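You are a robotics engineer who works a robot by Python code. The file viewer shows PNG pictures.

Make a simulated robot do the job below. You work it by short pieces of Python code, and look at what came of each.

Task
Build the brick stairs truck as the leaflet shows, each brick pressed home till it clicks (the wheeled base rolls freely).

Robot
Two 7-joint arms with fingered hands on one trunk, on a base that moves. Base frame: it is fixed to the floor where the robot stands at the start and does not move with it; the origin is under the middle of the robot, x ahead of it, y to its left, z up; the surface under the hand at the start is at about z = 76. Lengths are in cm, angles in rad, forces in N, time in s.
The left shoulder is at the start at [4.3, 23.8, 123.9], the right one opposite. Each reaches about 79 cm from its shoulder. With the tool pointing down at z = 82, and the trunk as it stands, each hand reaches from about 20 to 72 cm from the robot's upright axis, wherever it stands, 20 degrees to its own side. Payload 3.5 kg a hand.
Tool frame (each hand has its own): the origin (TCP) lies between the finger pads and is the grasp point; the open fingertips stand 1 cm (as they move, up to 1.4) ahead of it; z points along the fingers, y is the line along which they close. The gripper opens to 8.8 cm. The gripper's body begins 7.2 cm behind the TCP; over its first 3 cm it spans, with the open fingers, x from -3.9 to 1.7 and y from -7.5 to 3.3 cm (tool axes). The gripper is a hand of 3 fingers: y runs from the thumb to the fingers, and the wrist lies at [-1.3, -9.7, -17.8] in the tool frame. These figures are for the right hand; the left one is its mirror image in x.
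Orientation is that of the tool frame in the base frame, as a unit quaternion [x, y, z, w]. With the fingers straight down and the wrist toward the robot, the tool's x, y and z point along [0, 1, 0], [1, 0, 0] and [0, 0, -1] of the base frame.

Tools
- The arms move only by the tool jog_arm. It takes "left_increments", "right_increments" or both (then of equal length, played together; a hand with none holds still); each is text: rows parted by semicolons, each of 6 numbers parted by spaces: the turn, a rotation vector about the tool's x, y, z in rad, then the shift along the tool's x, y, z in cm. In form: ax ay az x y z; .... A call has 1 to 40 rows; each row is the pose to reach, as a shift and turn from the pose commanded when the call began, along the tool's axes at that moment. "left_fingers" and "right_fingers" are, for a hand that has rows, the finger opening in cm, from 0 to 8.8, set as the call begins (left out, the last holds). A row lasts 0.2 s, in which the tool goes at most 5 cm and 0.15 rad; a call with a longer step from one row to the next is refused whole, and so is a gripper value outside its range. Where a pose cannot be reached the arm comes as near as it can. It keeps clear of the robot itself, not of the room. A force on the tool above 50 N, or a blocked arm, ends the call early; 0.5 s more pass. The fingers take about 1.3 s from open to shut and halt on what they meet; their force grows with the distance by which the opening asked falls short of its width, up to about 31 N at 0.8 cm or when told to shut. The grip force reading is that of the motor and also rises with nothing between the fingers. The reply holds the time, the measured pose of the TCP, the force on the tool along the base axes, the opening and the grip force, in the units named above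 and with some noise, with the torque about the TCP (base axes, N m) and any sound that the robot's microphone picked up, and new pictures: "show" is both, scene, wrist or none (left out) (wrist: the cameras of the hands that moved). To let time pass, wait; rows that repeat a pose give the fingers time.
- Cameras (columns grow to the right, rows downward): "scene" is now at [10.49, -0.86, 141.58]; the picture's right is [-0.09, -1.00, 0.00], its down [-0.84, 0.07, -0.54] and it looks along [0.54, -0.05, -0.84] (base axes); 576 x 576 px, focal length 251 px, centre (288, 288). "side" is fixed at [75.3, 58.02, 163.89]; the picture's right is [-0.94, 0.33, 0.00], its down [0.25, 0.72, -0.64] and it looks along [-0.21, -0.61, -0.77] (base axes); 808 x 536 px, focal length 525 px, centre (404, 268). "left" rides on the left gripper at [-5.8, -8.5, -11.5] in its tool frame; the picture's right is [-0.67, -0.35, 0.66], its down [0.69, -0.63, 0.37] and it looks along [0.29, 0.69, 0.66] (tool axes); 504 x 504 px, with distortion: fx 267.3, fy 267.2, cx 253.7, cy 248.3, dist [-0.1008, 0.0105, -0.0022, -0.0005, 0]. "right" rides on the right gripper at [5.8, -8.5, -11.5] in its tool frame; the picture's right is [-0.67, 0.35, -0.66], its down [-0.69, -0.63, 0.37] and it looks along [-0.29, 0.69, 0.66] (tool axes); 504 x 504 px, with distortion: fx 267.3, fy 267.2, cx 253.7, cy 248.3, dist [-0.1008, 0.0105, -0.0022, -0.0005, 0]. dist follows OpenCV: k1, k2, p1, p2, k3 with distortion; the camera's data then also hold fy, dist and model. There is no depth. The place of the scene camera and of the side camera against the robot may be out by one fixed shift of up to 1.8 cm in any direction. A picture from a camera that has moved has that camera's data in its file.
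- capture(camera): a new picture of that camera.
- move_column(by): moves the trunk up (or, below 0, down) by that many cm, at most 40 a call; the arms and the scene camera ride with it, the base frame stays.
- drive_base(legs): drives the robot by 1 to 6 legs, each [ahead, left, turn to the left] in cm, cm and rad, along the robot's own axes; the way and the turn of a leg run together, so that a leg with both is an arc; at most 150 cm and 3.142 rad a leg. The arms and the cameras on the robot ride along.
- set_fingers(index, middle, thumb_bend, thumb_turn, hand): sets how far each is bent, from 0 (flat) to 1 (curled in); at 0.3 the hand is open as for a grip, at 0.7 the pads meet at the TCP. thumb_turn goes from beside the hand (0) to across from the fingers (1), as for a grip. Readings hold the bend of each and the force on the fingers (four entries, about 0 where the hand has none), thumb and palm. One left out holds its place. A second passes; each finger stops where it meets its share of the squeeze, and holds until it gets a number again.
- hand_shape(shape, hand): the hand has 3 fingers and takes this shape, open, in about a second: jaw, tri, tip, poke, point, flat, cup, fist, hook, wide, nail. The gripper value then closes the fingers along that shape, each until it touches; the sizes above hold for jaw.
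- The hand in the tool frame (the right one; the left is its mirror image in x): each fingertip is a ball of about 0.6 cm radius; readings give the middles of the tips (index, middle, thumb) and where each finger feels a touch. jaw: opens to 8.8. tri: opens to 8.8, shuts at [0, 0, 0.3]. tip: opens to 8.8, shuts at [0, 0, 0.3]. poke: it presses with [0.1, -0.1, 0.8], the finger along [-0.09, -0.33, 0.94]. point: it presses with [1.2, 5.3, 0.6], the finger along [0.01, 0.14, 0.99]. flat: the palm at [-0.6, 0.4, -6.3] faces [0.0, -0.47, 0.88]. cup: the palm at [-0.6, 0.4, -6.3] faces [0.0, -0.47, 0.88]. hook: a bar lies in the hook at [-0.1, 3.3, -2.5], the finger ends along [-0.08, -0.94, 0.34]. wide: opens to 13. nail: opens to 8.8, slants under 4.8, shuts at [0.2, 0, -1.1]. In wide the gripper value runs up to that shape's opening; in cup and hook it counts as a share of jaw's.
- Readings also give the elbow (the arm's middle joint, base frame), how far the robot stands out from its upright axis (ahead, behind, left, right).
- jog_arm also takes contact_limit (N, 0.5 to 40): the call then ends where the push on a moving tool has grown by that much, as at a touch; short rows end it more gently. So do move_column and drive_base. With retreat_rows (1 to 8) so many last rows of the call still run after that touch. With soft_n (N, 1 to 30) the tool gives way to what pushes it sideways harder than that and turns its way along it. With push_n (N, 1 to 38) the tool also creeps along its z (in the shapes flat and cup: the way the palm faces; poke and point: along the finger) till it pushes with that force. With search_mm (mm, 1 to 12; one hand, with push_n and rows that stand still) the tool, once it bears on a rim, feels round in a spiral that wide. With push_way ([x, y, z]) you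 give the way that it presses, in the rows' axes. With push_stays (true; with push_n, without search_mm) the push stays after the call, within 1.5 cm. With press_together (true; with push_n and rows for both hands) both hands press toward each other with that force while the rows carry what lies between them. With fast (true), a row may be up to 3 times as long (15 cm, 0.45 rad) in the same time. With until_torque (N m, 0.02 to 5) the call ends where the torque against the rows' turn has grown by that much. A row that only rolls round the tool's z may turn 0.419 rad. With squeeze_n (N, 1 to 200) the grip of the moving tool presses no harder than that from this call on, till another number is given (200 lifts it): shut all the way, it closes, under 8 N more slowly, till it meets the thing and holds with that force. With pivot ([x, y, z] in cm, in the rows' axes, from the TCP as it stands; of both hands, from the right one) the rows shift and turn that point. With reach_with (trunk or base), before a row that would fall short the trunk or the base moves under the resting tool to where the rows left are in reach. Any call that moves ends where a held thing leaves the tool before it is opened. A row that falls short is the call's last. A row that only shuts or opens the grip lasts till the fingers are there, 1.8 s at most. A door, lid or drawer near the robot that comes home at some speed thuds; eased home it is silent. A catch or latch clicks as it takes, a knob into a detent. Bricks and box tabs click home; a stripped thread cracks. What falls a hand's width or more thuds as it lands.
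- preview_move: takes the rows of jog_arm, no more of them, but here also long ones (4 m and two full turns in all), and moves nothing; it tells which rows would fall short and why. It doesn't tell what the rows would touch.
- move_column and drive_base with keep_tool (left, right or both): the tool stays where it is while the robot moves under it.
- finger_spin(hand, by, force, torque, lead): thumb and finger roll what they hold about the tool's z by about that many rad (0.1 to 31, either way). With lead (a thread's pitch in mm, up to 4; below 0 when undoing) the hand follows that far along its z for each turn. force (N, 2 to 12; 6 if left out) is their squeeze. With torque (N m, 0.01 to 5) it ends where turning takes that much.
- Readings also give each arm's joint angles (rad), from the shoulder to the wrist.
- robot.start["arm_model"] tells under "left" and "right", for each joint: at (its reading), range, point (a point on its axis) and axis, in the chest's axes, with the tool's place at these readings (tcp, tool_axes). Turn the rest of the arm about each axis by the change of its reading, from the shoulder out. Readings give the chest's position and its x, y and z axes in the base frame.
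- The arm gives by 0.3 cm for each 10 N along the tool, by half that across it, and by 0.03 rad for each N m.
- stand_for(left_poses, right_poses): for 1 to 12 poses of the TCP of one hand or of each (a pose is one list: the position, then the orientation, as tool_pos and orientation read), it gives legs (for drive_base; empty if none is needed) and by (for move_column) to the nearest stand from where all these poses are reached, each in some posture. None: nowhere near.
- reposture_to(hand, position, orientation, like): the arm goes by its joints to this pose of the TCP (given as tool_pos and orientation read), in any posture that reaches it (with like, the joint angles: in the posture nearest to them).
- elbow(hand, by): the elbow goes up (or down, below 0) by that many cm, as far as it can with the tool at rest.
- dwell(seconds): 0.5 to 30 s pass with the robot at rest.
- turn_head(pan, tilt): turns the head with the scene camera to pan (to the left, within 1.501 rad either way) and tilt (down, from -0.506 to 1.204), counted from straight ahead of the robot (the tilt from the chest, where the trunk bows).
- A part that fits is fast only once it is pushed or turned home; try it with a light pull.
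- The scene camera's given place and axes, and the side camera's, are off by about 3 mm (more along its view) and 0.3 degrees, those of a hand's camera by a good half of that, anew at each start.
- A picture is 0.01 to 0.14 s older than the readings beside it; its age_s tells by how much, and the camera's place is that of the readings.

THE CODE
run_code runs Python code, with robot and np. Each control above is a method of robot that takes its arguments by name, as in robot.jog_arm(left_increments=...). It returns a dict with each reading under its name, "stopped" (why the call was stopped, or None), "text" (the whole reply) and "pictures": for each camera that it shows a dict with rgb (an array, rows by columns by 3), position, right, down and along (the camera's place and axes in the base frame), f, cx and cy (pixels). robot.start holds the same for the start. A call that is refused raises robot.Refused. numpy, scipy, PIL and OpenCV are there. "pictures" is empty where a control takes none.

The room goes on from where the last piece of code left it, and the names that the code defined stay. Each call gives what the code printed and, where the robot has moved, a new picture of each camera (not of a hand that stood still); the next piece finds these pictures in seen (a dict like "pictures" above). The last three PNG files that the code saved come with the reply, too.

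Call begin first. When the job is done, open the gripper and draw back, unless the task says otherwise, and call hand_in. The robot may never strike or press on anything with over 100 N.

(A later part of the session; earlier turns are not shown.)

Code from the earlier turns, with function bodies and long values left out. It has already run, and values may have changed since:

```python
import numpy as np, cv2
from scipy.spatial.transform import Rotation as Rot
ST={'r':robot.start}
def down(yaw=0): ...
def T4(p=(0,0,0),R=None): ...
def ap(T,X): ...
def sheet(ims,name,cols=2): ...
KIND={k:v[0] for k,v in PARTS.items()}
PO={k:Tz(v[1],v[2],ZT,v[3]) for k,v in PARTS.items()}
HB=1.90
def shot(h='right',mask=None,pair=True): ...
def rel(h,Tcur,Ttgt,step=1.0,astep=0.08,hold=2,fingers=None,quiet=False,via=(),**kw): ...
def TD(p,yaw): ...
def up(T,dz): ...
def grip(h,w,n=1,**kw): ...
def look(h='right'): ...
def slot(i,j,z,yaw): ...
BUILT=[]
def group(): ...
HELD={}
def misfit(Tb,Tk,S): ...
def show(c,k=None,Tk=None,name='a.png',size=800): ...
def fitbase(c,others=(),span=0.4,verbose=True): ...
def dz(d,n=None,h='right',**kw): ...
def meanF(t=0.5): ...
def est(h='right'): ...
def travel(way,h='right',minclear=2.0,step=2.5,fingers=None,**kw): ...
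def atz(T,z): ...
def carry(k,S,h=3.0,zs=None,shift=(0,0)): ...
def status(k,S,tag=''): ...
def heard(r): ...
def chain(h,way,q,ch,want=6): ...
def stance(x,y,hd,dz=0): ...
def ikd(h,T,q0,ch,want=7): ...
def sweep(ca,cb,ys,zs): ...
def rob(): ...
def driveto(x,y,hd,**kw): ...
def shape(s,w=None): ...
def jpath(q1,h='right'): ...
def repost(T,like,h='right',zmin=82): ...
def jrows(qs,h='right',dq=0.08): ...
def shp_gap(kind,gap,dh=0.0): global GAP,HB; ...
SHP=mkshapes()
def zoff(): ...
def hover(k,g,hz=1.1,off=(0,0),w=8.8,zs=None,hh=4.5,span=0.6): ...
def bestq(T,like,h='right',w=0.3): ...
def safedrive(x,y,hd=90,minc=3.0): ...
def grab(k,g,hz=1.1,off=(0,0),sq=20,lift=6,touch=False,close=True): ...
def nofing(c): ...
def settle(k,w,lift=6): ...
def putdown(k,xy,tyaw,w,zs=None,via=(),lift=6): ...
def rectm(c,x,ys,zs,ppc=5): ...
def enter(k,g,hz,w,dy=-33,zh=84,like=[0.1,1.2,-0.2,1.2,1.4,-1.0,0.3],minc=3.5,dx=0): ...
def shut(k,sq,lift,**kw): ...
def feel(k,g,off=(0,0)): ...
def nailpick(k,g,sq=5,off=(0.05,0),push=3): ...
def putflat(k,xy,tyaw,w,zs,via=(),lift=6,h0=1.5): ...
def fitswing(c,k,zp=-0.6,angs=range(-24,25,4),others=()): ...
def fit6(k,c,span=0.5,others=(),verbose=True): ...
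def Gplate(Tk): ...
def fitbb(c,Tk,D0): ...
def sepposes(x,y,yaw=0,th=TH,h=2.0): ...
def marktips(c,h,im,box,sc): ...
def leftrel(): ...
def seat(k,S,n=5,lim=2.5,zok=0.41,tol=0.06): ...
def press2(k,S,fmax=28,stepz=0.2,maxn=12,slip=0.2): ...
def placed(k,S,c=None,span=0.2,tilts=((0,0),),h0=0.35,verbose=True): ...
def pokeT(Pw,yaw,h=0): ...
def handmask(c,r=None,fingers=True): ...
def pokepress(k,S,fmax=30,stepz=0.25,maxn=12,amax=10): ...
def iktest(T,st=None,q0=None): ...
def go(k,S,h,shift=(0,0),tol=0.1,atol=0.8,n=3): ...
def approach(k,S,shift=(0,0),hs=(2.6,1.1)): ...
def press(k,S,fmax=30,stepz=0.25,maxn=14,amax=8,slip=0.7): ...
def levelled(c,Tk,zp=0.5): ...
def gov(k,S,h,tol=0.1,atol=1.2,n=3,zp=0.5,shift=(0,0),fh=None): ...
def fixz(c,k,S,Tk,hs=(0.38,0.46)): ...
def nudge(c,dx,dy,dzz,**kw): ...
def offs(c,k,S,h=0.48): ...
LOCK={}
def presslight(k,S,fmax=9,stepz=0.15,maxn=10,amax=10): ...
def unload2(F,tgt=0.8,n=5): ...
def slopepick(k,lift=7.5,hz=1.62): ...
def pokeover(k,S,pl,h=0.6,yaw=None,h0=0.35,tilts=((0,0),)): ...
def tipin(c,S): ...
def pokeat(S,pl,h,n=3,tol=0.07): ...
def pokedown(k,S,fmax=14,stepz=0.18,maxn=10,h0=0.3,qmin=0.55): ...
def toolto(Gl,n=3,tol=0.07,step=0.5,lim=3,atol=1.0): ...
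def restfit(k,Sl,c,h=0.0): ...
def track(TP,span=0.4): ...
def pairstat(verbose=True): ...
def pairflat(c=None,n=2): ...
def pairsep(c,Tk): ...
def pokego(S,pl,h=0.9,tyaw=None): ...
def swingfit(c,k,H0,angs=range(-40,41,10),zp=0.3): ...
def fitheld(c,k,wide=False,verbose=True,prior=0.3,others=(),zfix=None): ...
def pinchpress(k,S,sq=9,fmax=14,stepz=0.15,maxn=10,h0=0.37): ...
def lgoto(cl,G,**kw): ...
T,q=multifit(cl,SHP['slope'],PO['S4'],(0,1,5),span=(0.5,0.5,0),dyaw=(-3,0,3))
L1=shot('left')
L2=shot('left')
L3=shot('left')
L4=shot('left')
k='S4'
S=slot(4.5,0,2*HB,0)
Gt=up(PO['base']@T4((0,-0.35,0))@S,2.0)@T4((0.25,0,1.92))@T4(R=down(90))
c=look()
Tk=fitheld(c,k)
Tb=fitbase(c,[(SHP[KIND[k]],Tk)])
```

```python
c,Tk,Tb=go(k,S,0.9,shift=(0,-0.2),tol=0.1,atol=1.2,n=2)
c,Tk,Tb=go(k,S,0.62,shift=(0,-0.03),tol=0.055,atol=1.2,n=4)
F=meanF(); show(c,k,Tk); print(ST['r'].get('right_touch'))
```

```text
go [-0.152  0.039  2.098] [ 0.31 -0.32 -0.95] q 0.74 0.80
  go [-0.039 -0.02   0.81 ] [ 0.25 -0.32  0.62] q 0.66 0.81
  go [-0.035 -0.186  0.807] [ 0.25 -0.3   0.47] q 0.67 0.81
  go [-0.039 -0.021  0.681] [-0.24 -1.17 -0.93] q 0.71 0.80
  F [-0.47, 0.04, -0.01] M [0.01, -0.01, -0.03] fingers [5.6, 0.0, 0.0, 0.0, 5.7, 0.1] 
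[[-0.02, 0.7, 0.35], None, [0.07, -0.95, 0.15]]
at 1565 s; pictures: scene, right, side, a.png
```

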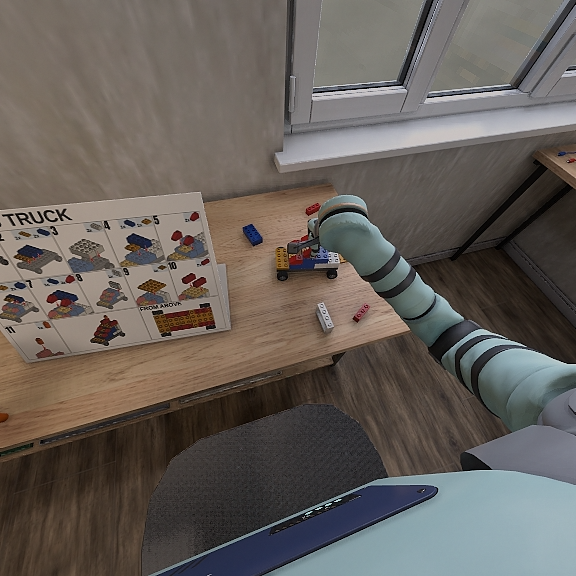

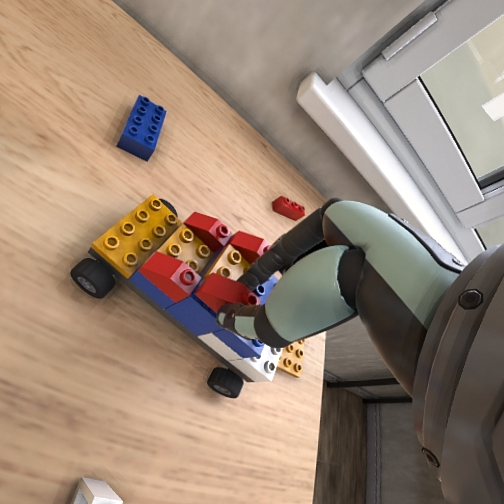

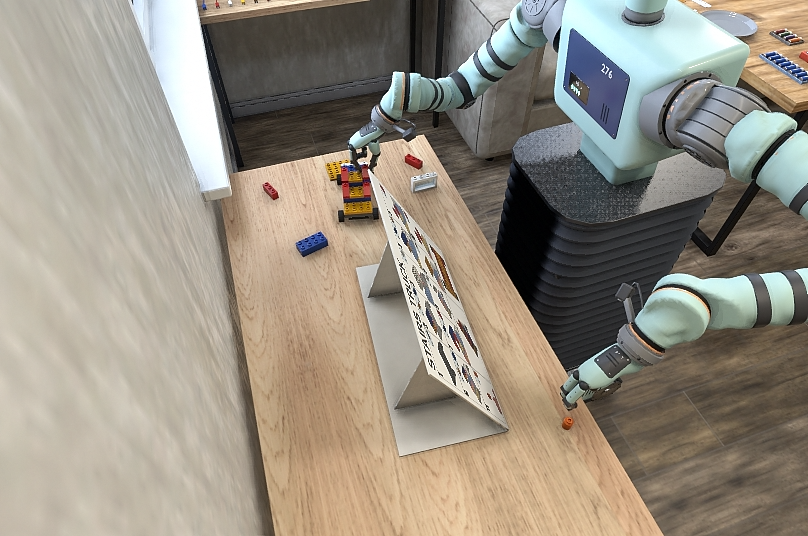

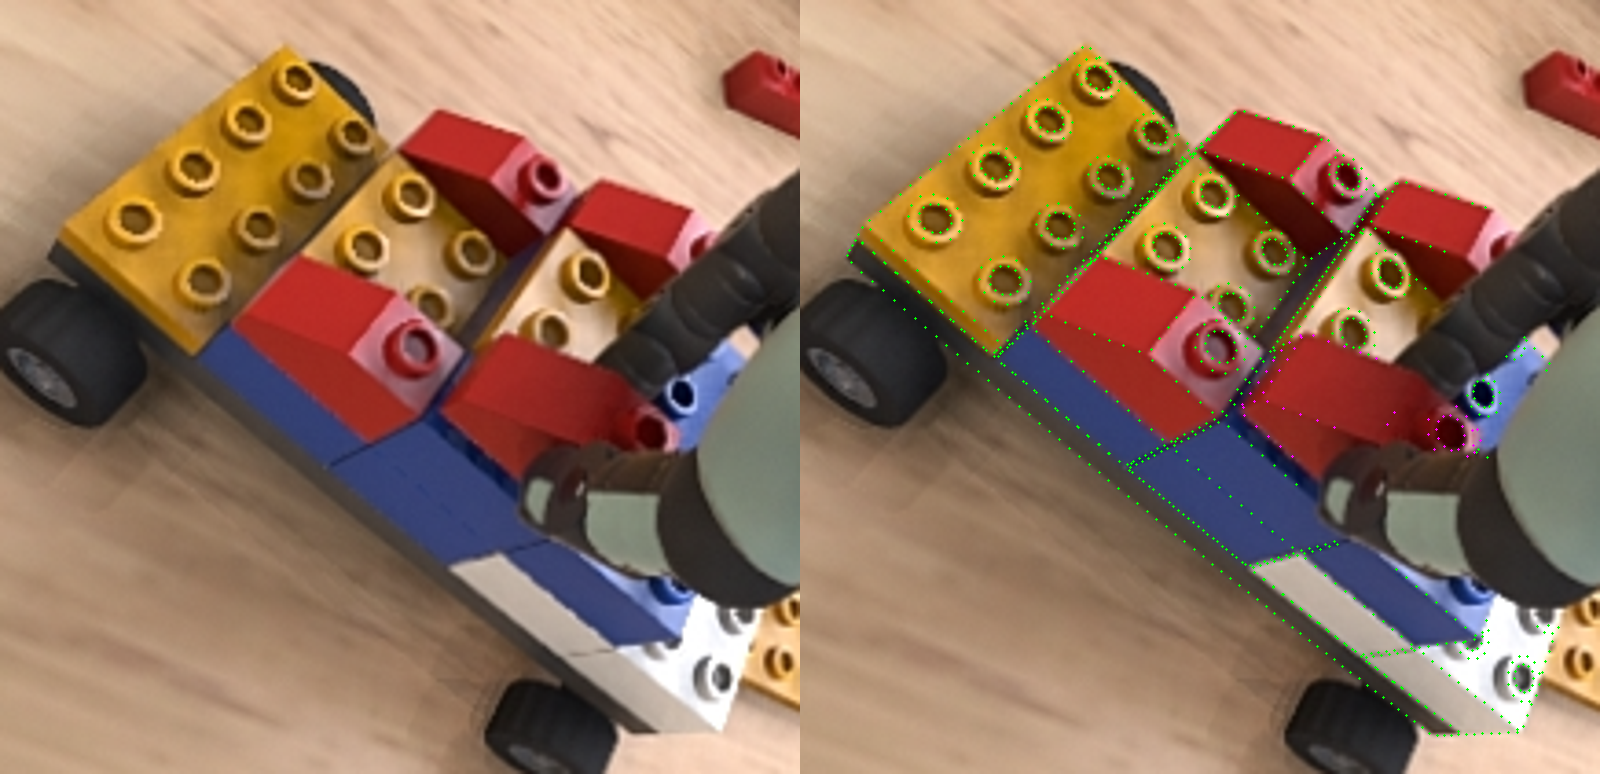

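```python
ok,F=presslight(k,S,fmax=1.5,stepz=0.12,maxn=6)
c,Tk,dp,da=status(k,S); show(c,k,Tk)
```

```text
F [0.34, -0.05, -0.56] M [-0.01, -0.01, 0.02] fingers [5.6, 0.0, 0.0, 0.0, 5.7, 0.0] 
    misfit [ 0.042 -0.009  0.505] [-0.2   0.28  5.18] held [ 0.18  -0.049  1.89 ] q 0.70 0.82
       1.29 [[-0.01, 0.7, 0.28], None, [-0.07, -0.89, 0.26]]
  F [-0.06, -0.09, 0.03] M [-0.01, 0.0, 0.03] fingers [5.6, 0.1, 0.0, 0.0, 5.6, 0.0] 
    misfit [-0.013 -0.039  0.467] [-0.2   0.08  2.55] held [ 0.229 -0.043  1.893] q 0.74 0.82
       1.29 [[-0.01, 0.72, 0.31], None, [-0.03, -1.0, 0.25]]
  F [1.1, -0.38, 2.85] M [-0.05, -0.01, 0.0] fingers [6.5, 0.1, 0.0, 0.0, 5.8, 0.1] 
    misfit [-0.009 -0.05   0.373] [-0.17  1.93  2.61] held [ 0.247 -0.01   1.89 ] q 0.79 0.83
       1.3 [[0.0, 0.71, 0.3], None, [-0.01, -0.89, 0.19]]
    misfit [-0.009 -0.053  0.373] [-0.17  1.8   2.51] held [ 0.248 -0.013  1.89 ] q 0.81 0.83
at 1569 s; pictures: scene, side, a.png
```

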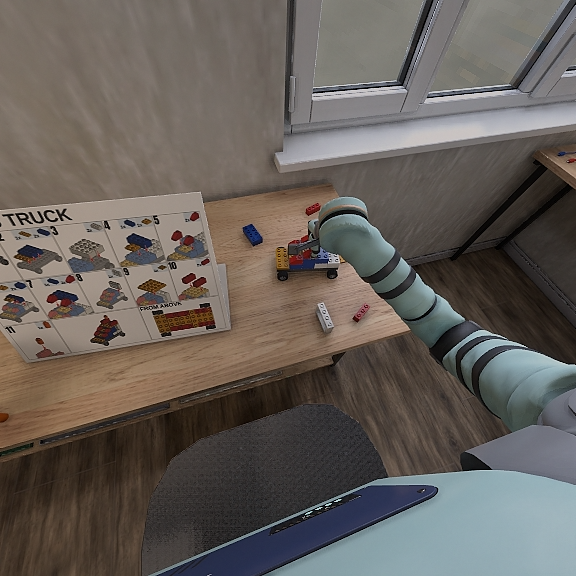

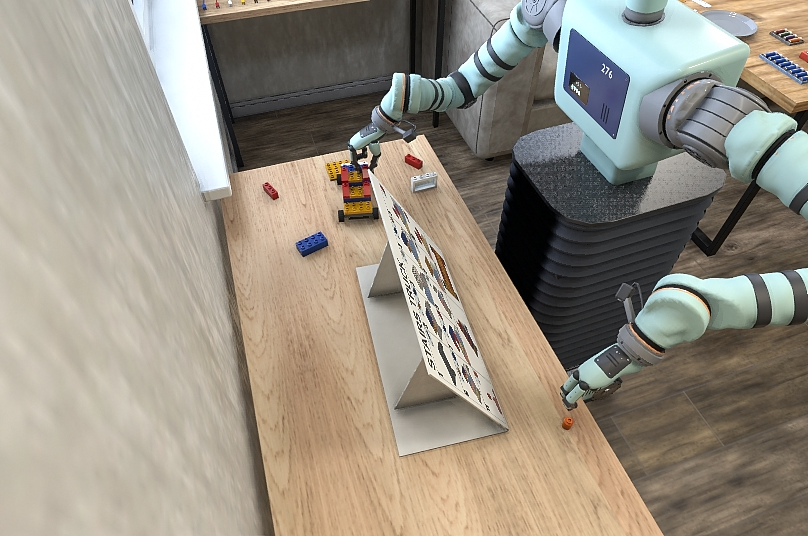

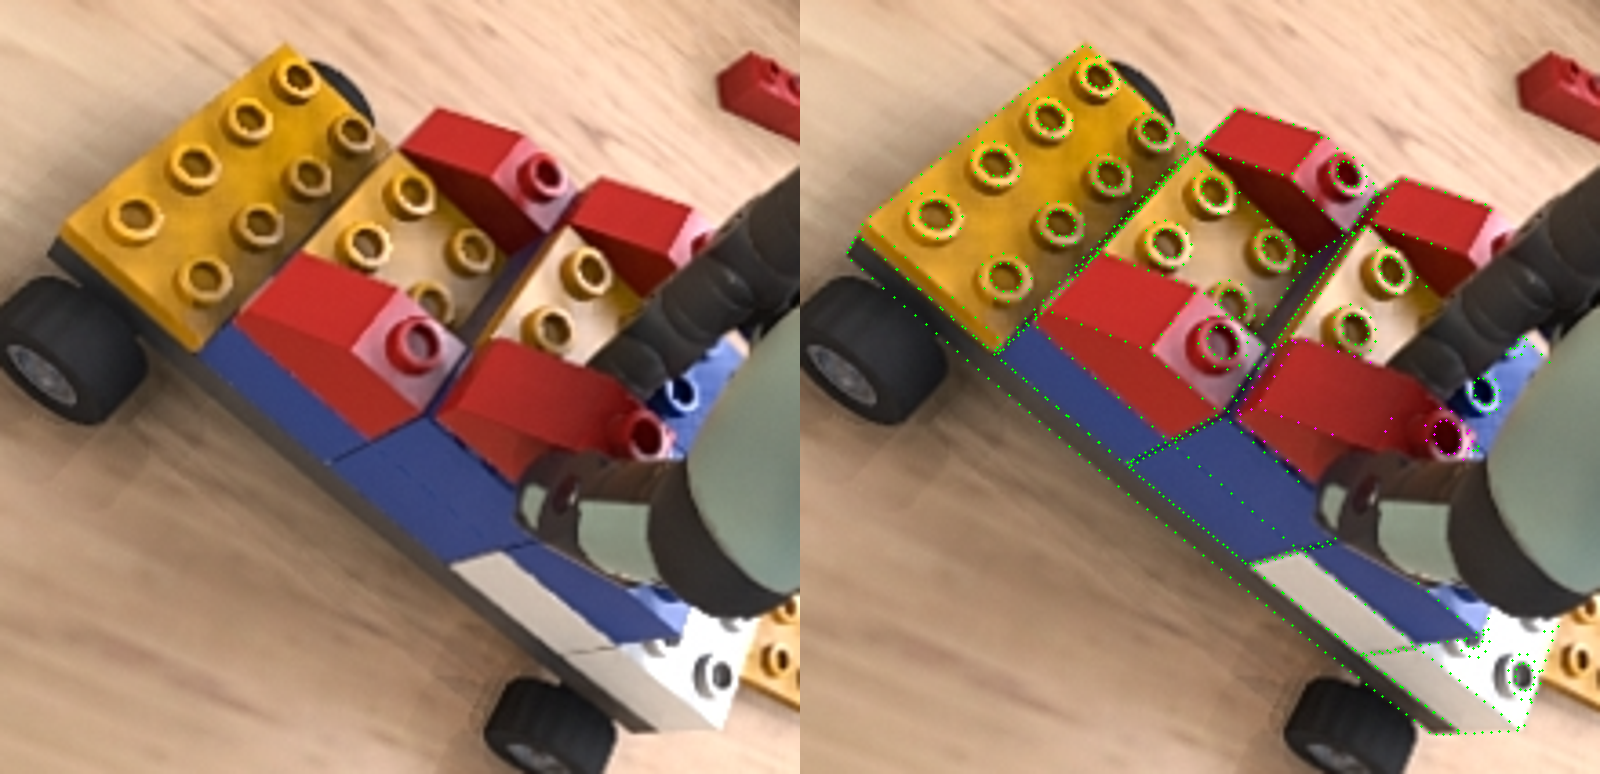

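```python
def turnabout(c,Pl,ang,dzz=0):
    P=ap(PO['base'],np.array([Pl]))[0]; M=T4(P+[0,0,dzz])@T4(R=Rot.from_euler('z',ang,degrees=True))@T4(-P)
    return rel('right',c['tool'],M@c['tool'],step=0.3,quiet=True)
r=turnabout(c,(S@T4((0.8,0,0)))[:3,3],-3.0,0.02); F=meanF()
c,Tk,dp,da=status(k,S); show(c,k,Tk); print(ST['r'].get('right_touch'))
```

```text
F [1.18, -0.22, 1.28] M [0.0, -0.01, 0.03] fingers [7.0, 0.1, 0.0, 0.1, 5.6, 0.0] 
    misfit [-0.011  0.004  0.36 ] [-0.23  0.91 -0.42] held [ 0.244 -0.036  1.89 ] q 0.78 0.80
[[-0.01, 0.72, 0.3], None, [-0.04, -0.95, 0.19]]
at 1570 s; pictures: scene, right, side, a.png
```

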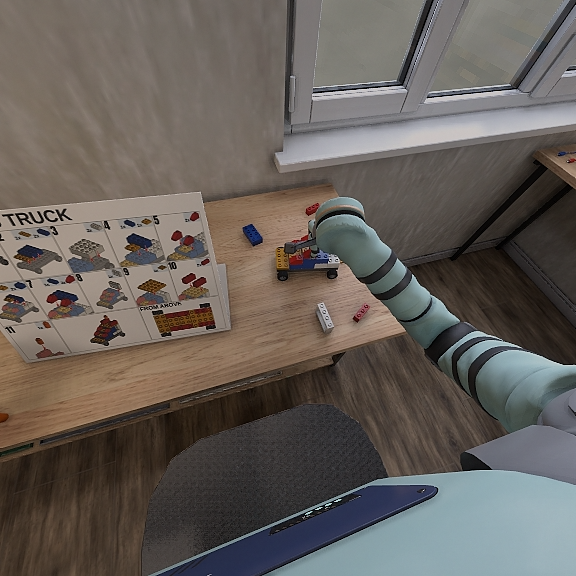

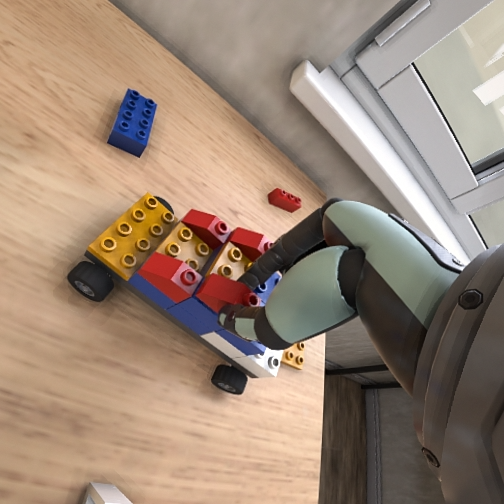

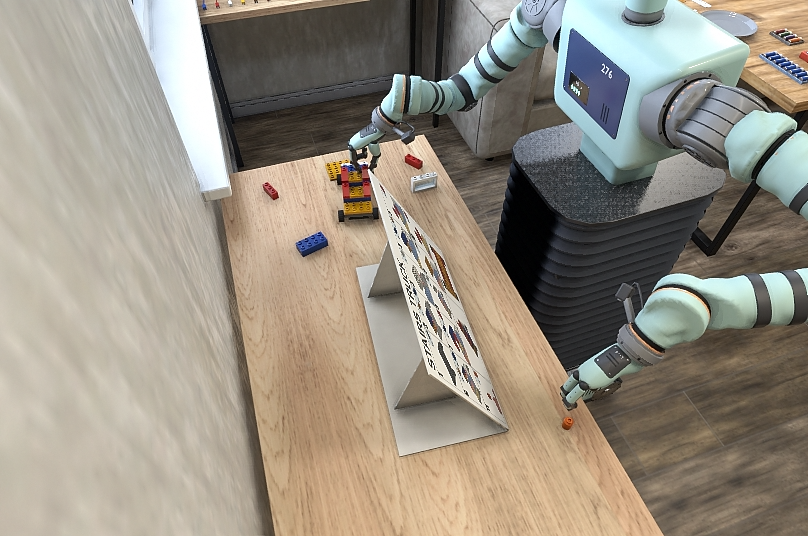

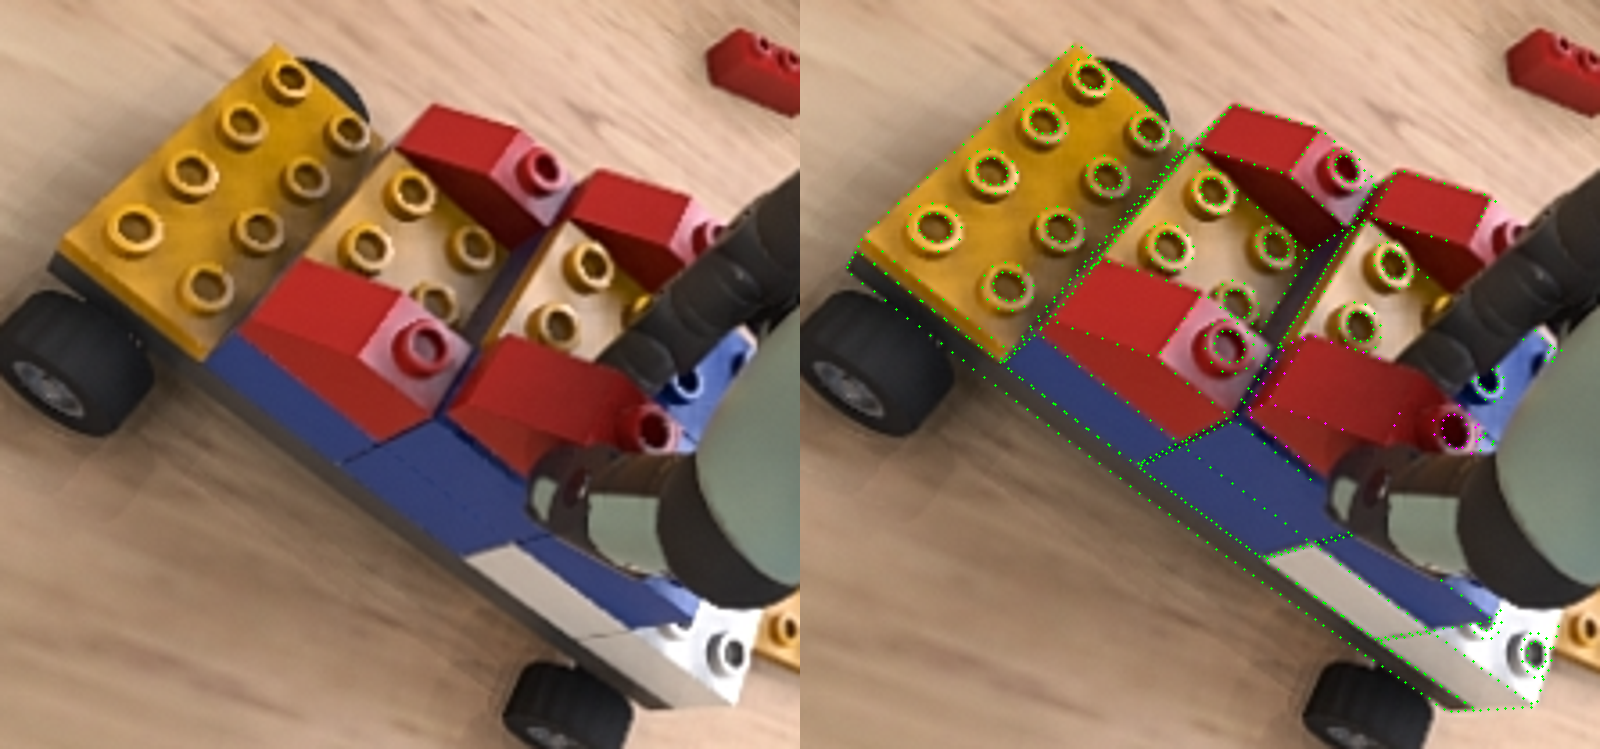

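```python
ok,F=presslight(k,S,fmax=3.2,stepz=0.12,maxn=3)
F=unload2(F,tgt=0.8,n=4)
r=grip('right',2.1,3); F=meanF(); print(r['right_width'])
dz(-0.4,3)
c,T,dp,da=placed(k,S,h0=0.35)
Hl=T4((0.25,0,2.42))@T4(R=down(90))
c=toolto(up(S,0.33)@Hl,n=3,tol=0.07)
c,T,dp,da=placed(k,S,h0=0.35); show(c,k,T)
```

```text
F [0.69, -0.13, 2.83] M [-0.01, -0.04, 0.0] fingers [8.1, 0.0, 0.0, 0.0, 5.8, 0.0] 
    misfit [0.01  0.002 0.317] [-0.19  0.46 -0.76] held [ 0.22  -0.02   1.891] q 0.72 0.81
       1.3 [[0.0, 0.73, 0.41], None, [-0.01, -0.9, 0.19]]
  F [1.23, -0.48, 5.14] M [0.0, -0.09, -0.01] fingers [10.0, 0.1, 0.0, 0.0, 6.0, 0.2] 
    misfit [ 0.004 -0.004  0.254] [-0.03  2.07 -0.44] held [ 0.231 -0.003  1.891] q 0.68 0.79
       1.32 [[0.01, 0.71, 0.4], None, [0.01, -0.86, 0.17]]
  F [1.23, 0.18, 1.49] M [0.0, -0.03, -0.04] fingers [7.8, 0.1, 0.0, 0.1, 5.6, 0.1] 
  F [1.2, -0.09, 1.72] M [0.01, -0.02, -0.01] fingers [7.7, 0.0, 0.0, 0.0, 5.7, 0.0] 
  F [0.99, -0.33, -0.53] M [0.01, 0.03, -0.06] fingers [6.5, 0.1, 0.1, 0.0, 5.6, 0.0] 
  F [-0.18, 0.35, 0.53] M [0.03, 0.0, 0.01] fingers [0.5, 0.0, 0.0, 0.0, 0.2, 0.0] 
1.99
  placed S4 [-0.019 -0.036  0.383] [ 1.69  0.43 -0.56] q 0.72 0.82
   toolto [-0.093 -0.147  0.079] [-0.8 -0.   2.2] q 0.77
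   toolto [0.052 0.036 0.054] [-0.3 -0.2 -0.2] q 0.76
  placed S4 [-0.014 -0.074  0.429] [ 1.8  -0.23 -1.17] q 0.72 0.81
at 1581 s; pictures: scene, right, side, a.png
```

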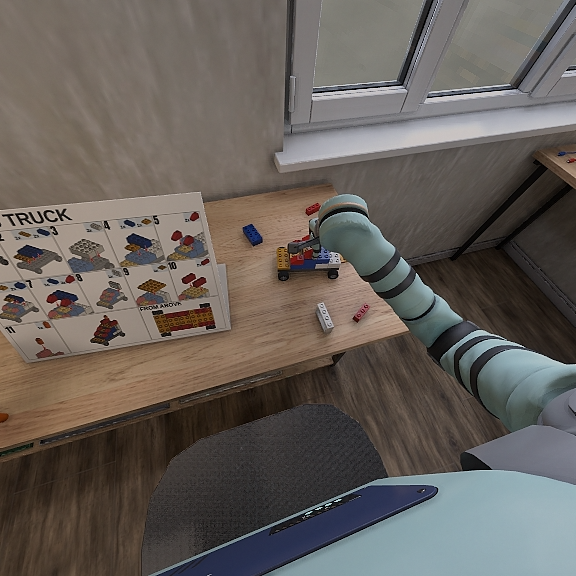

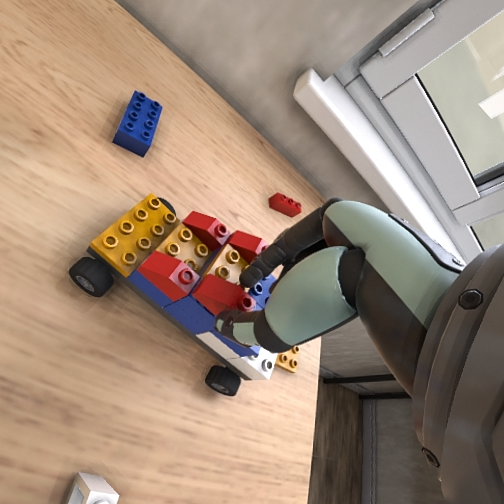

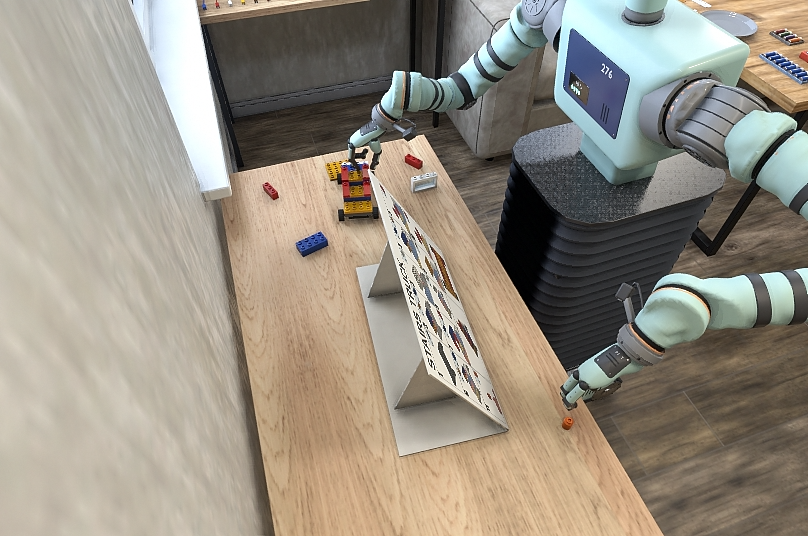

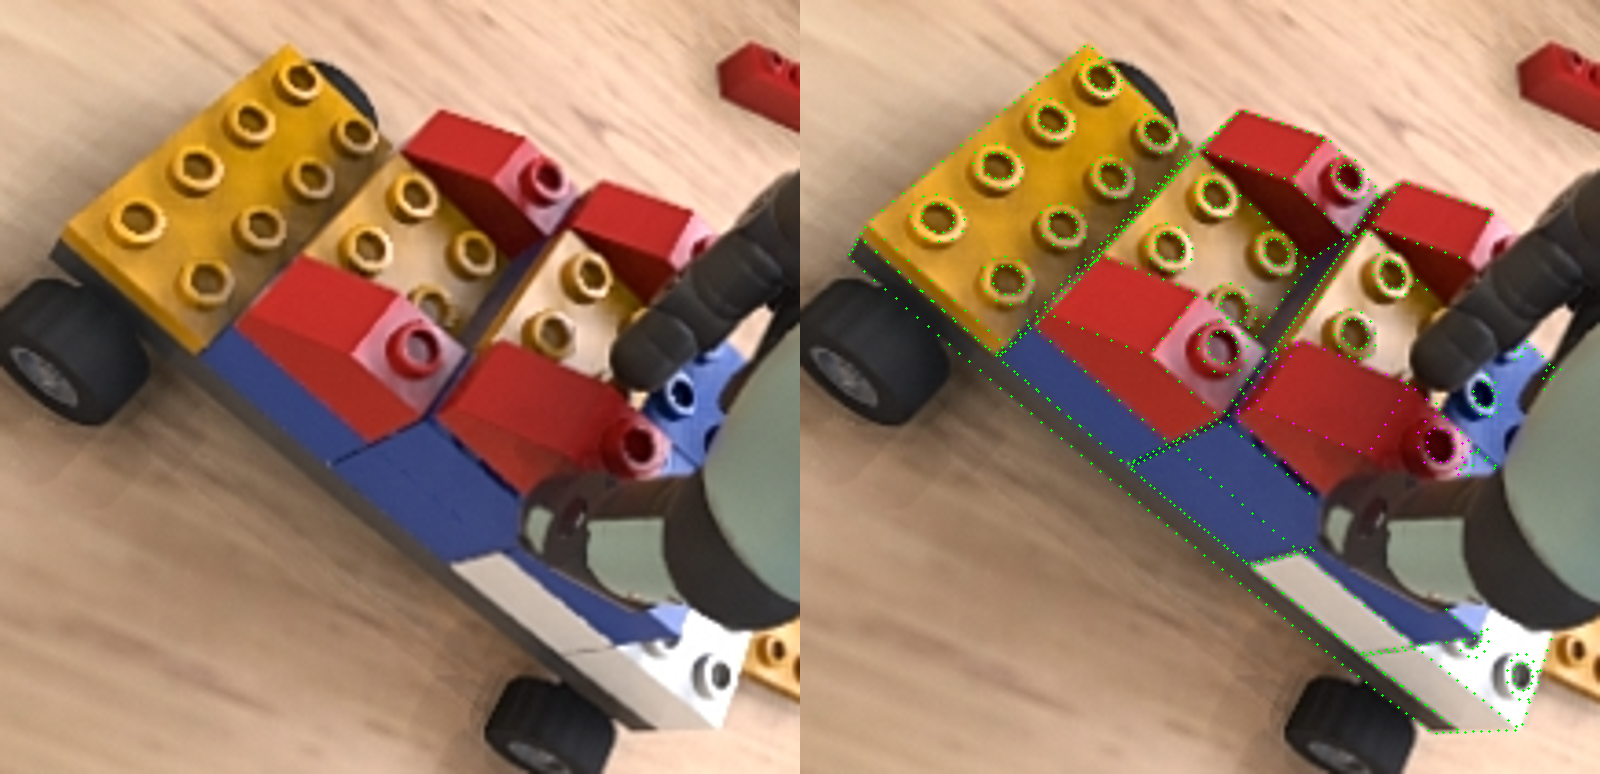

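```python
ok,F,c,T=pinchpress(k,S,sq=9,fmax=12,stepz=0.16,maxn=9,h0=0.33); print(ok); show(c,k,T)
```

```text
F [0.01, 0.26, -0.02] M [0.02, -0.01, -0.01] fingers [7.8, 0.0, 0.0, 0.1, 8.0, 0.0] 
1.32 [[0.08, 0.77, 0.3], None, [-0.06, -0.67, 0.16]]
  placed S4 [ 0.008 -0.027  0.384] [-1.77 -0.65 -0.83] q 0.64 0.81
  F [-1.31, 0.37, 2.26] M [-0.01, 0.04, 0.0] fingers [7.7, 0.0, 0.1, 0.1, 8.9, 0.1] 
  placed S4 [ 0.011 -0.011  0.348] [-3.    0.18 -0.64] q 0.63 0.79
       1.33 [[0.05, 0.81, 0.3], None, [0.05, -0.78, 0.18]]
  F [-0.84, 0.12, 3.27] M [0.02, 0.03, 0.02] fingers [8.0, 0.1, 0.0, 0.1, 9.0, 0.0] 
  placed S4 [ 0.    -0.035  0.335] [-2.78  1.5  -0.41] q 0.67 0.82
       1.35 [[0.14, 0.75, 0.3], None, [-0.01, -0.77, 0.21]]
  F [0.03, 0.32, 3.17] M [0.0, -0.01, -0.01] fingers [8.4, 0.0, 0.0, 0.0, 8.4, 0.0] 
  placed S4 [-0.015 -0.018  0.252] [-1.35  5.13 -0.09] q 0.78 0.78
       1.35 [[0.11, 0.81, 0.27], None, [0.03, -0.78, 0.25]]
  F [0.2, 0.45, 5.75] M [0.03, -0.04, 0.01] fingers [8.8, 0.0, 0.0, 0.0, 8.6, 0.0] 
  placed S4 [-0.015  0.001  0.18 ] [-0.37  6.27  0.23] q 0.72 0.84
       1.35 [[0.15, 0.77, 0.31], None, [-0.04, -0.81, 0.17]]
  F [-0.63, 0.12, 6.16] M [-0.02, 0.01, -0.03] fingers [8.7, 0.0, 0.1, 0.0, 9.3, 0.0] 
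  placed S4 [-0.065  0.002  0.048] [-0.75  3.36  1.26] q 0.68 0.79
       1.35 [[0.13, 0.78, 0.26], None, [0.0, -0.77, 0.19]]
  >> ['heard: click']
  F [-1.45, 0.31, 8.88] M [0.01, -0.03, -0.03] fingers [8.5, 0.0, 0.0, 0.1, 10.0, 0.1] 
  placed S4 [-0.039 -0.026  0.07 ] [-0.58  0.42  0.85] q 0.71 0.80
       1.43 [[0.01, 0.8, 0.31], None, [-0.02, -0.77, 0.19]]
True
at 1593 s; pictures: scene, right, side, a.png
```

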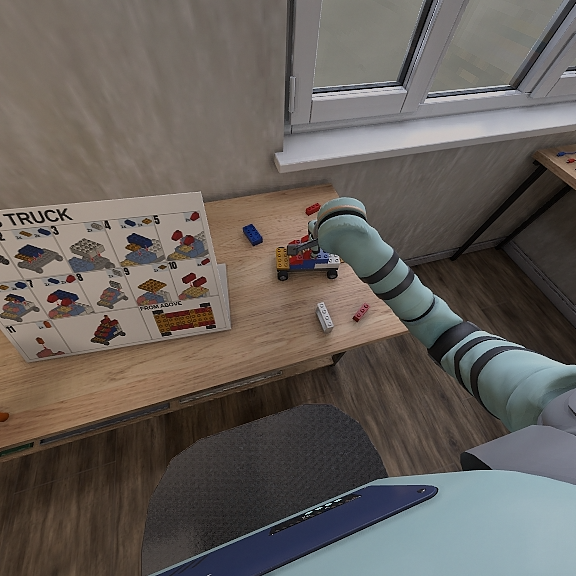

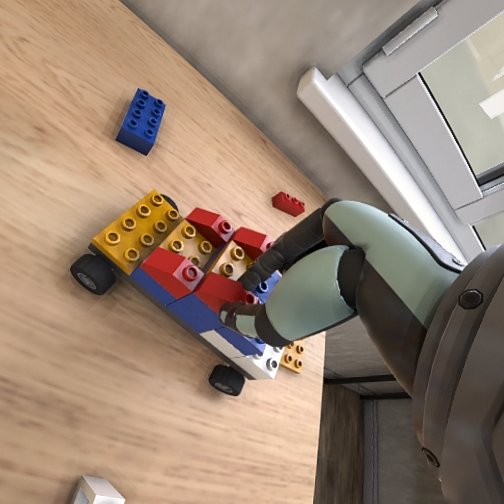

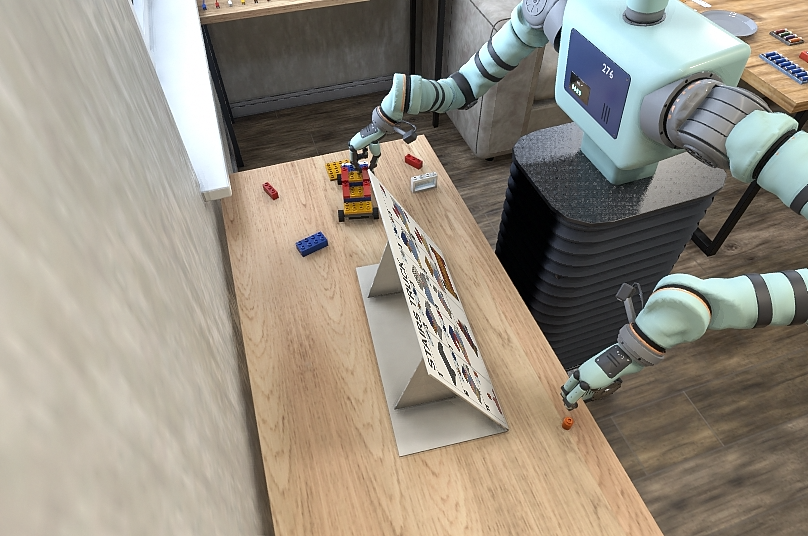

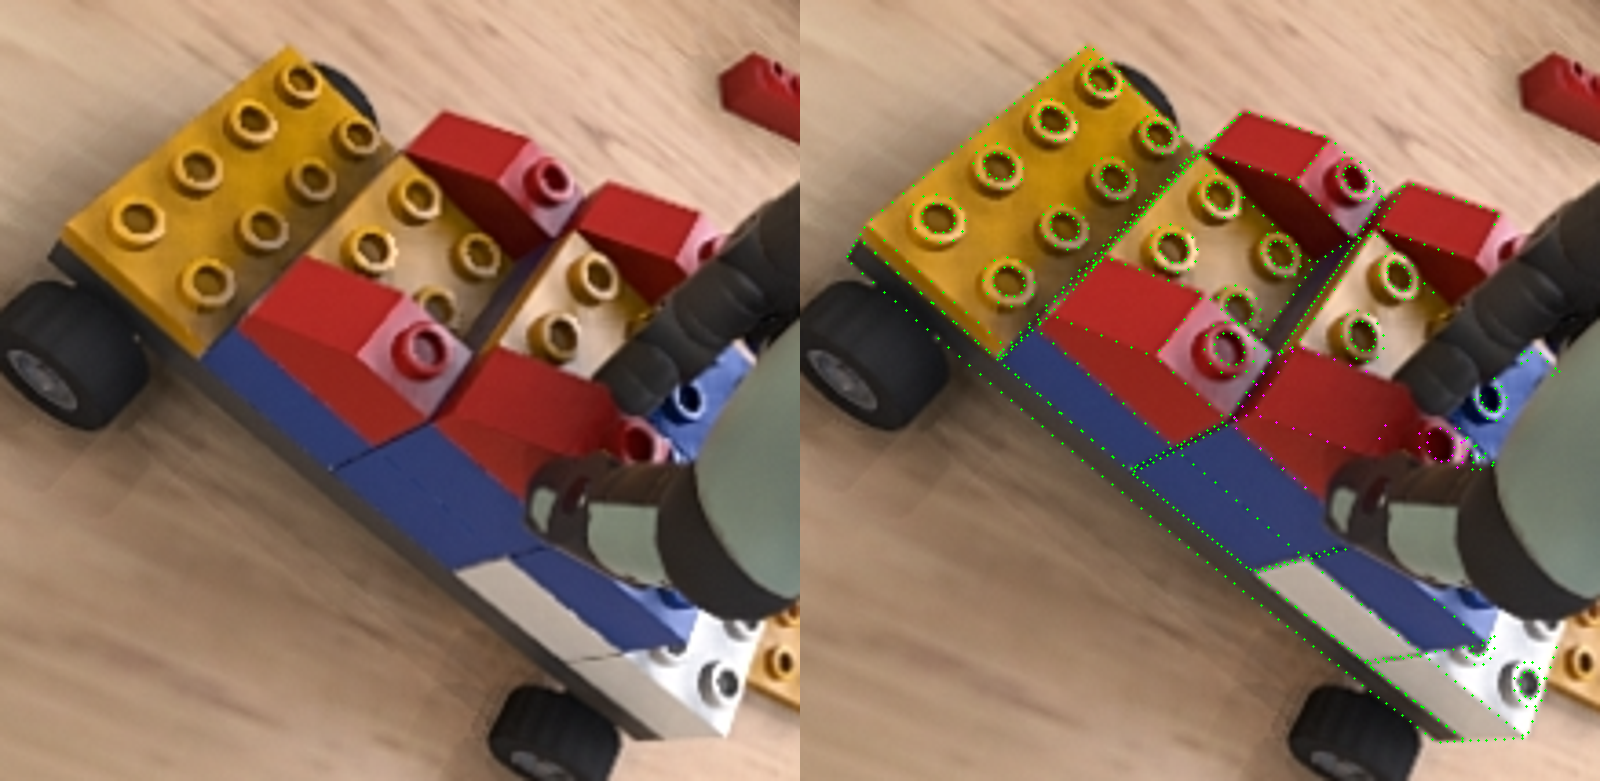

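```python
F=unload2(F,tgt=1.0,n=4)
r=grip('right',2.2,3); heard(r); F=meanF()
dz(-1,3); dz(-5,4)
c,T,dp,da=placed(k,S,h0=0.0)
BUILT.append((k,S)); PO[k]=PO['base']@S; HELD.pop(k,None)
show(c)
shape('tri',8.8)
k='B1'
c=hover(k,0,hz=1.35,w=8.8,zs=91)
```

```text
F [-0.88, 0.26, 3.35] M [-0.03, 0.01, 0.01] fingers [7.7, 0.0, 0.0, 0.0, 8.7, 0.0] 
  F [-1.6, 0.18, 1.6] M [-0.04, -0.01, 0.02] fingers [7.2, 0.1, 0.1, 0.0, 9.2, 0.0] 
  F [-2.13, 0.58, 1.36] M [0.01, -0.02, 0.02] fingers [7.3, 0.0, 0.0, 0.0, 9.2, 0.0] 
  F [-1.55, 0.59, 1.62] M [-0.02, 0.02, 0.06] fingers [7.3, 0.0, 0.1, 0.1, 9.0, 0.0] 
  F [-0.09, 0.14, 0.38] M [-0.01, -0.02, 0.04] fingers [0.1, 0.0, 0.1, 0.1, 0.0, 0.1] 
  placed S4 [-0.065 -0.05   0.122] [-0.74  1.51  0.73] q 0.79 0.80
path: leaflet 3.6 wall 14.3 table 10.9 ikerr 0.00 q [ 0.98  0.28 -0.43  1.09  0.79 -1.31  0.65]
travel -> [69.77, -23.8, 81.99] F [-0.7, 0.2, 0.0] q [ 0.98  0.31 -0.48  1.12  0.82 -1.32  0.69] clear [5.9, 18.0, 14.3, 14.9] 
B1 p=[ 69.823 -23.507  75.847] yaw=14.75 pitch=0.00 roll=0.00 q 0.77 moved [0.006 0.197 0.   ] -0.01
at 1608 s; pictures: scene, right, side, a.png, h.png
```

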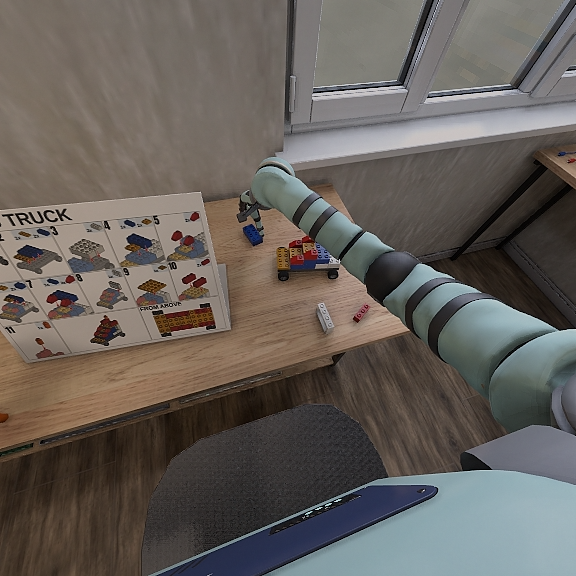

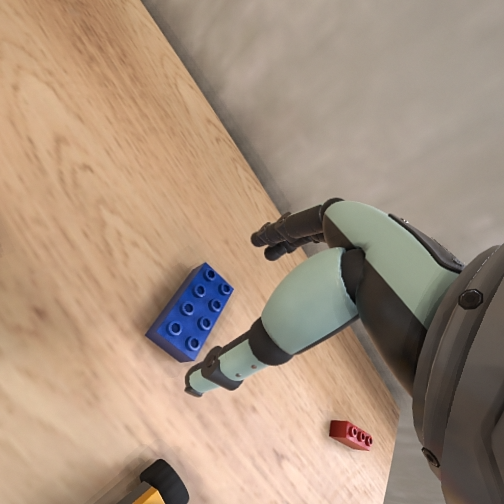

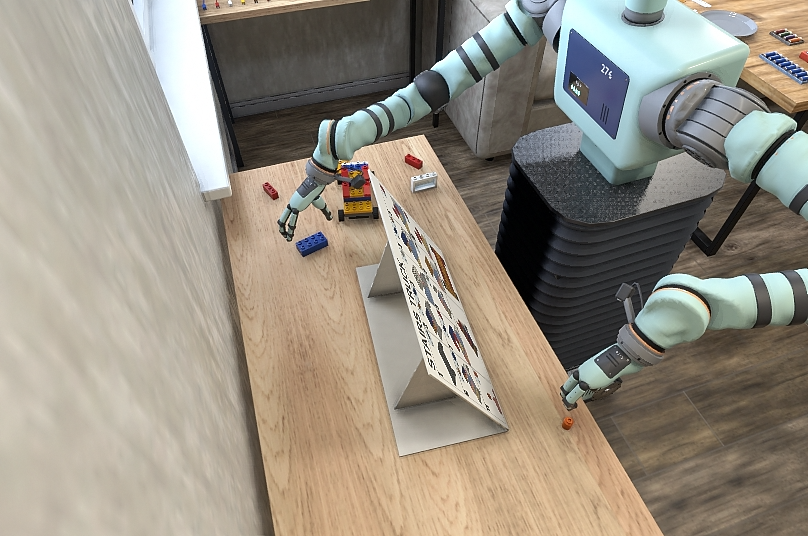

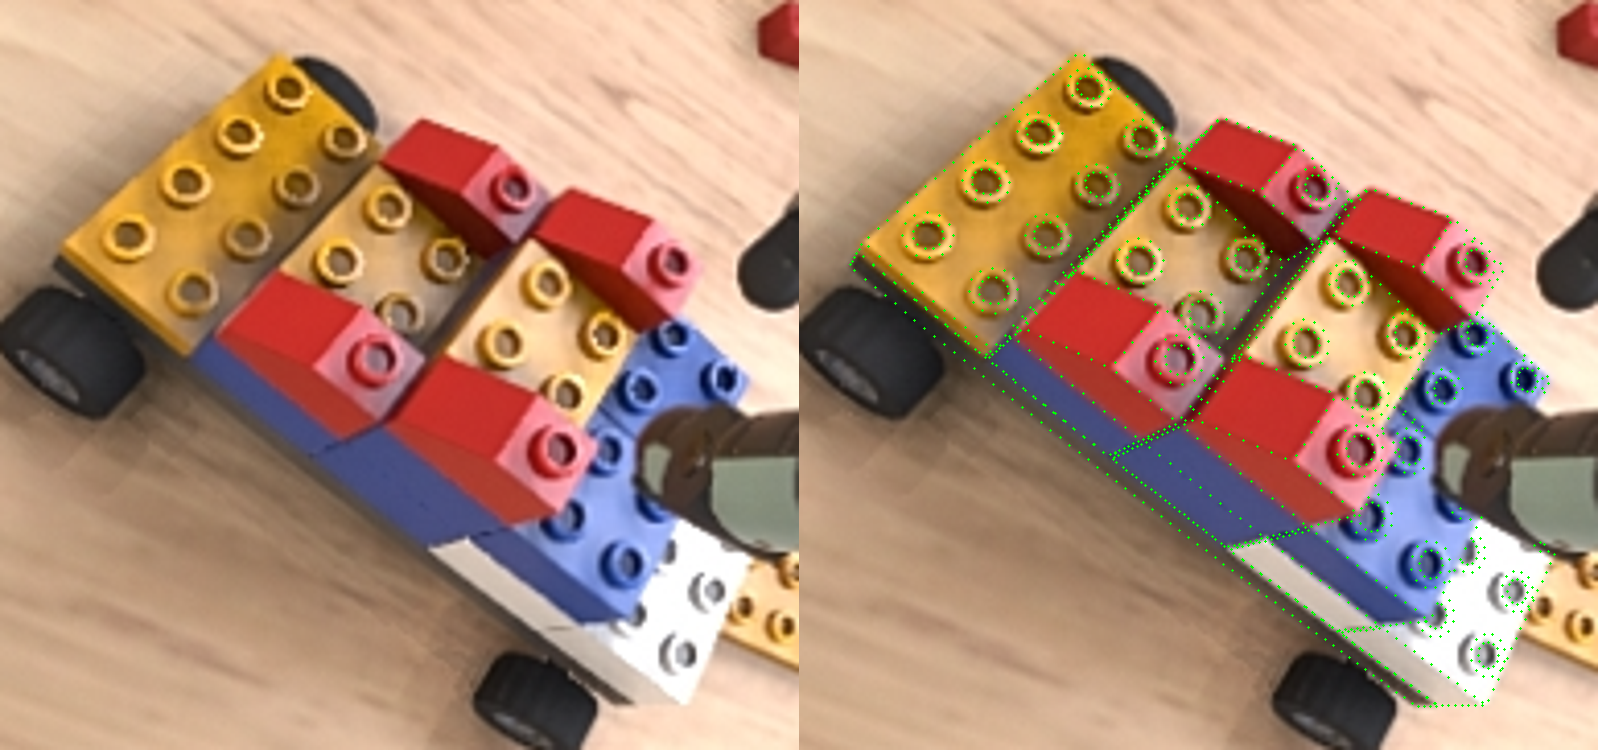

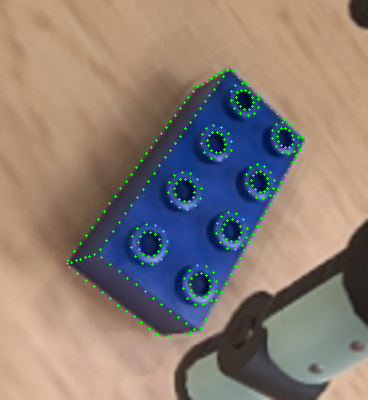

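```python
c=grab(k,0,hz=1.35,sq=25,lift=6)
S=slot(6.5,1.5,2*HB,90)
carry(k,S,3.0,zs=90,shift=(0.5,0))
c=look(); Tk=fitheld(c,k); Tb=fitbase(c,[(SHP[KIND[k]],Tk)]); print(misfit(Tb,Tk,S)); show(c,k,Tk)
```

```text
B1 p=[ 69.814 -23.514  75.847] yaw=14.76 pitch=0.00 roll=0.00 q 0.74 moved [-0.009 -0.007  0.   ] 0.01
B1 p=[ 69.782 -23.564  75.847] yaw=14.77 pitch=0.00 roll=0.00 q 0.74 moved [-0.032 -0.05   0.   ] 0.01
B1 p=[ 69.845 -23.547  75.847] yaw=14.70 pitch=0.00 roll=0.00 q 0.75 moved [0.063 0.016 0.   ] -0.07
B1 p=[ 69.808 -23.574  75.847] yaw=14.60 pitch=0.00 roll=0.00 q 0.72 moved [-0.037 -0.027  0.   ] -0.10
z samples [77.54 77.6  77.43 77.51 77.48 77.48] tcp above table 1.66 off (array([-0.05 ,  0.03 ,  0.043]), array([ 0.145,  0.223, -0.261]))
grip 0 5.21 [12.7, 11.5, 0.1, 0.1, 24.2, 0.0] [[0.77, 3.29, 0.29], [-0.7, 3.44, 0.31], [0.08, -3.05, 0.33]] [0.02, -0.06, 0.15] [[0.8, 3.61, 0.32], [-0.69, 3.68, 0.38], [0.01, -3.31, 0.31]]
B1 p=[ 69.959 -23.528  75.847] yaw=16.13 pitch=0.00 roll=0.00 q 0.74 moved [0.152 0.046 0.   ] 1.53
  in tool [0.054 0.104 1.657]
held B1 in tool [0.024 0.192 1.779] up [ 0.006  0.003 -1.   ] change [ 0.088 -0.033 -0.122] [-0.53 -0.   -1.84] q 0.84
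path: leaflet 3.4 wall 14.3 table 13.6 ikerr 0.00 q [ 0.55  0.7  -0.34  2.01  1.01 -1.97  1.5 ]
travel -> [55.0, -38.95, 87.68] F [0.8, -0.2, 0.6] q [ 0.51  0.56 -0.22  2.02  0.98 -2.07  1.4 ] clear [16.3, 18.0, 29.1, 14.4] 
held B1 in tool [-0.037  0.183  1.764] up [ 0.012  0.008 -1.   ] change [-0.009 -0.061  0.015] [-0.36  0.28  1.08] q 0.85
base p=[ 55.947 -35.166  78.906] yaw=-103.17 pitch=0.00 roll=0.00 q 0.77 moved [-0.073  0.036  0.038]
  misfit [0.594 0.126 3.113] [-0.71 -0.23  1.2 ]
held B1 in tool [-0.037  0.182  1.763] up [ 0.013  0.008 -1.   ] change [-0.001  0.     0.001] [-0.02 -0.   -0.02] q 0.83
base p=[ 55.947 -35.166  78.905] yaw=-103.17 pitch=0.00 roll=0.00 q 0.77 moved [ 0.     0.    -0.001]
(array([0.594, 0.126, 3.115]), array([-0.707, -0.25 ,  1.183]))
at 1624 s; pictures: scene, right, side, h.png, a.png
```

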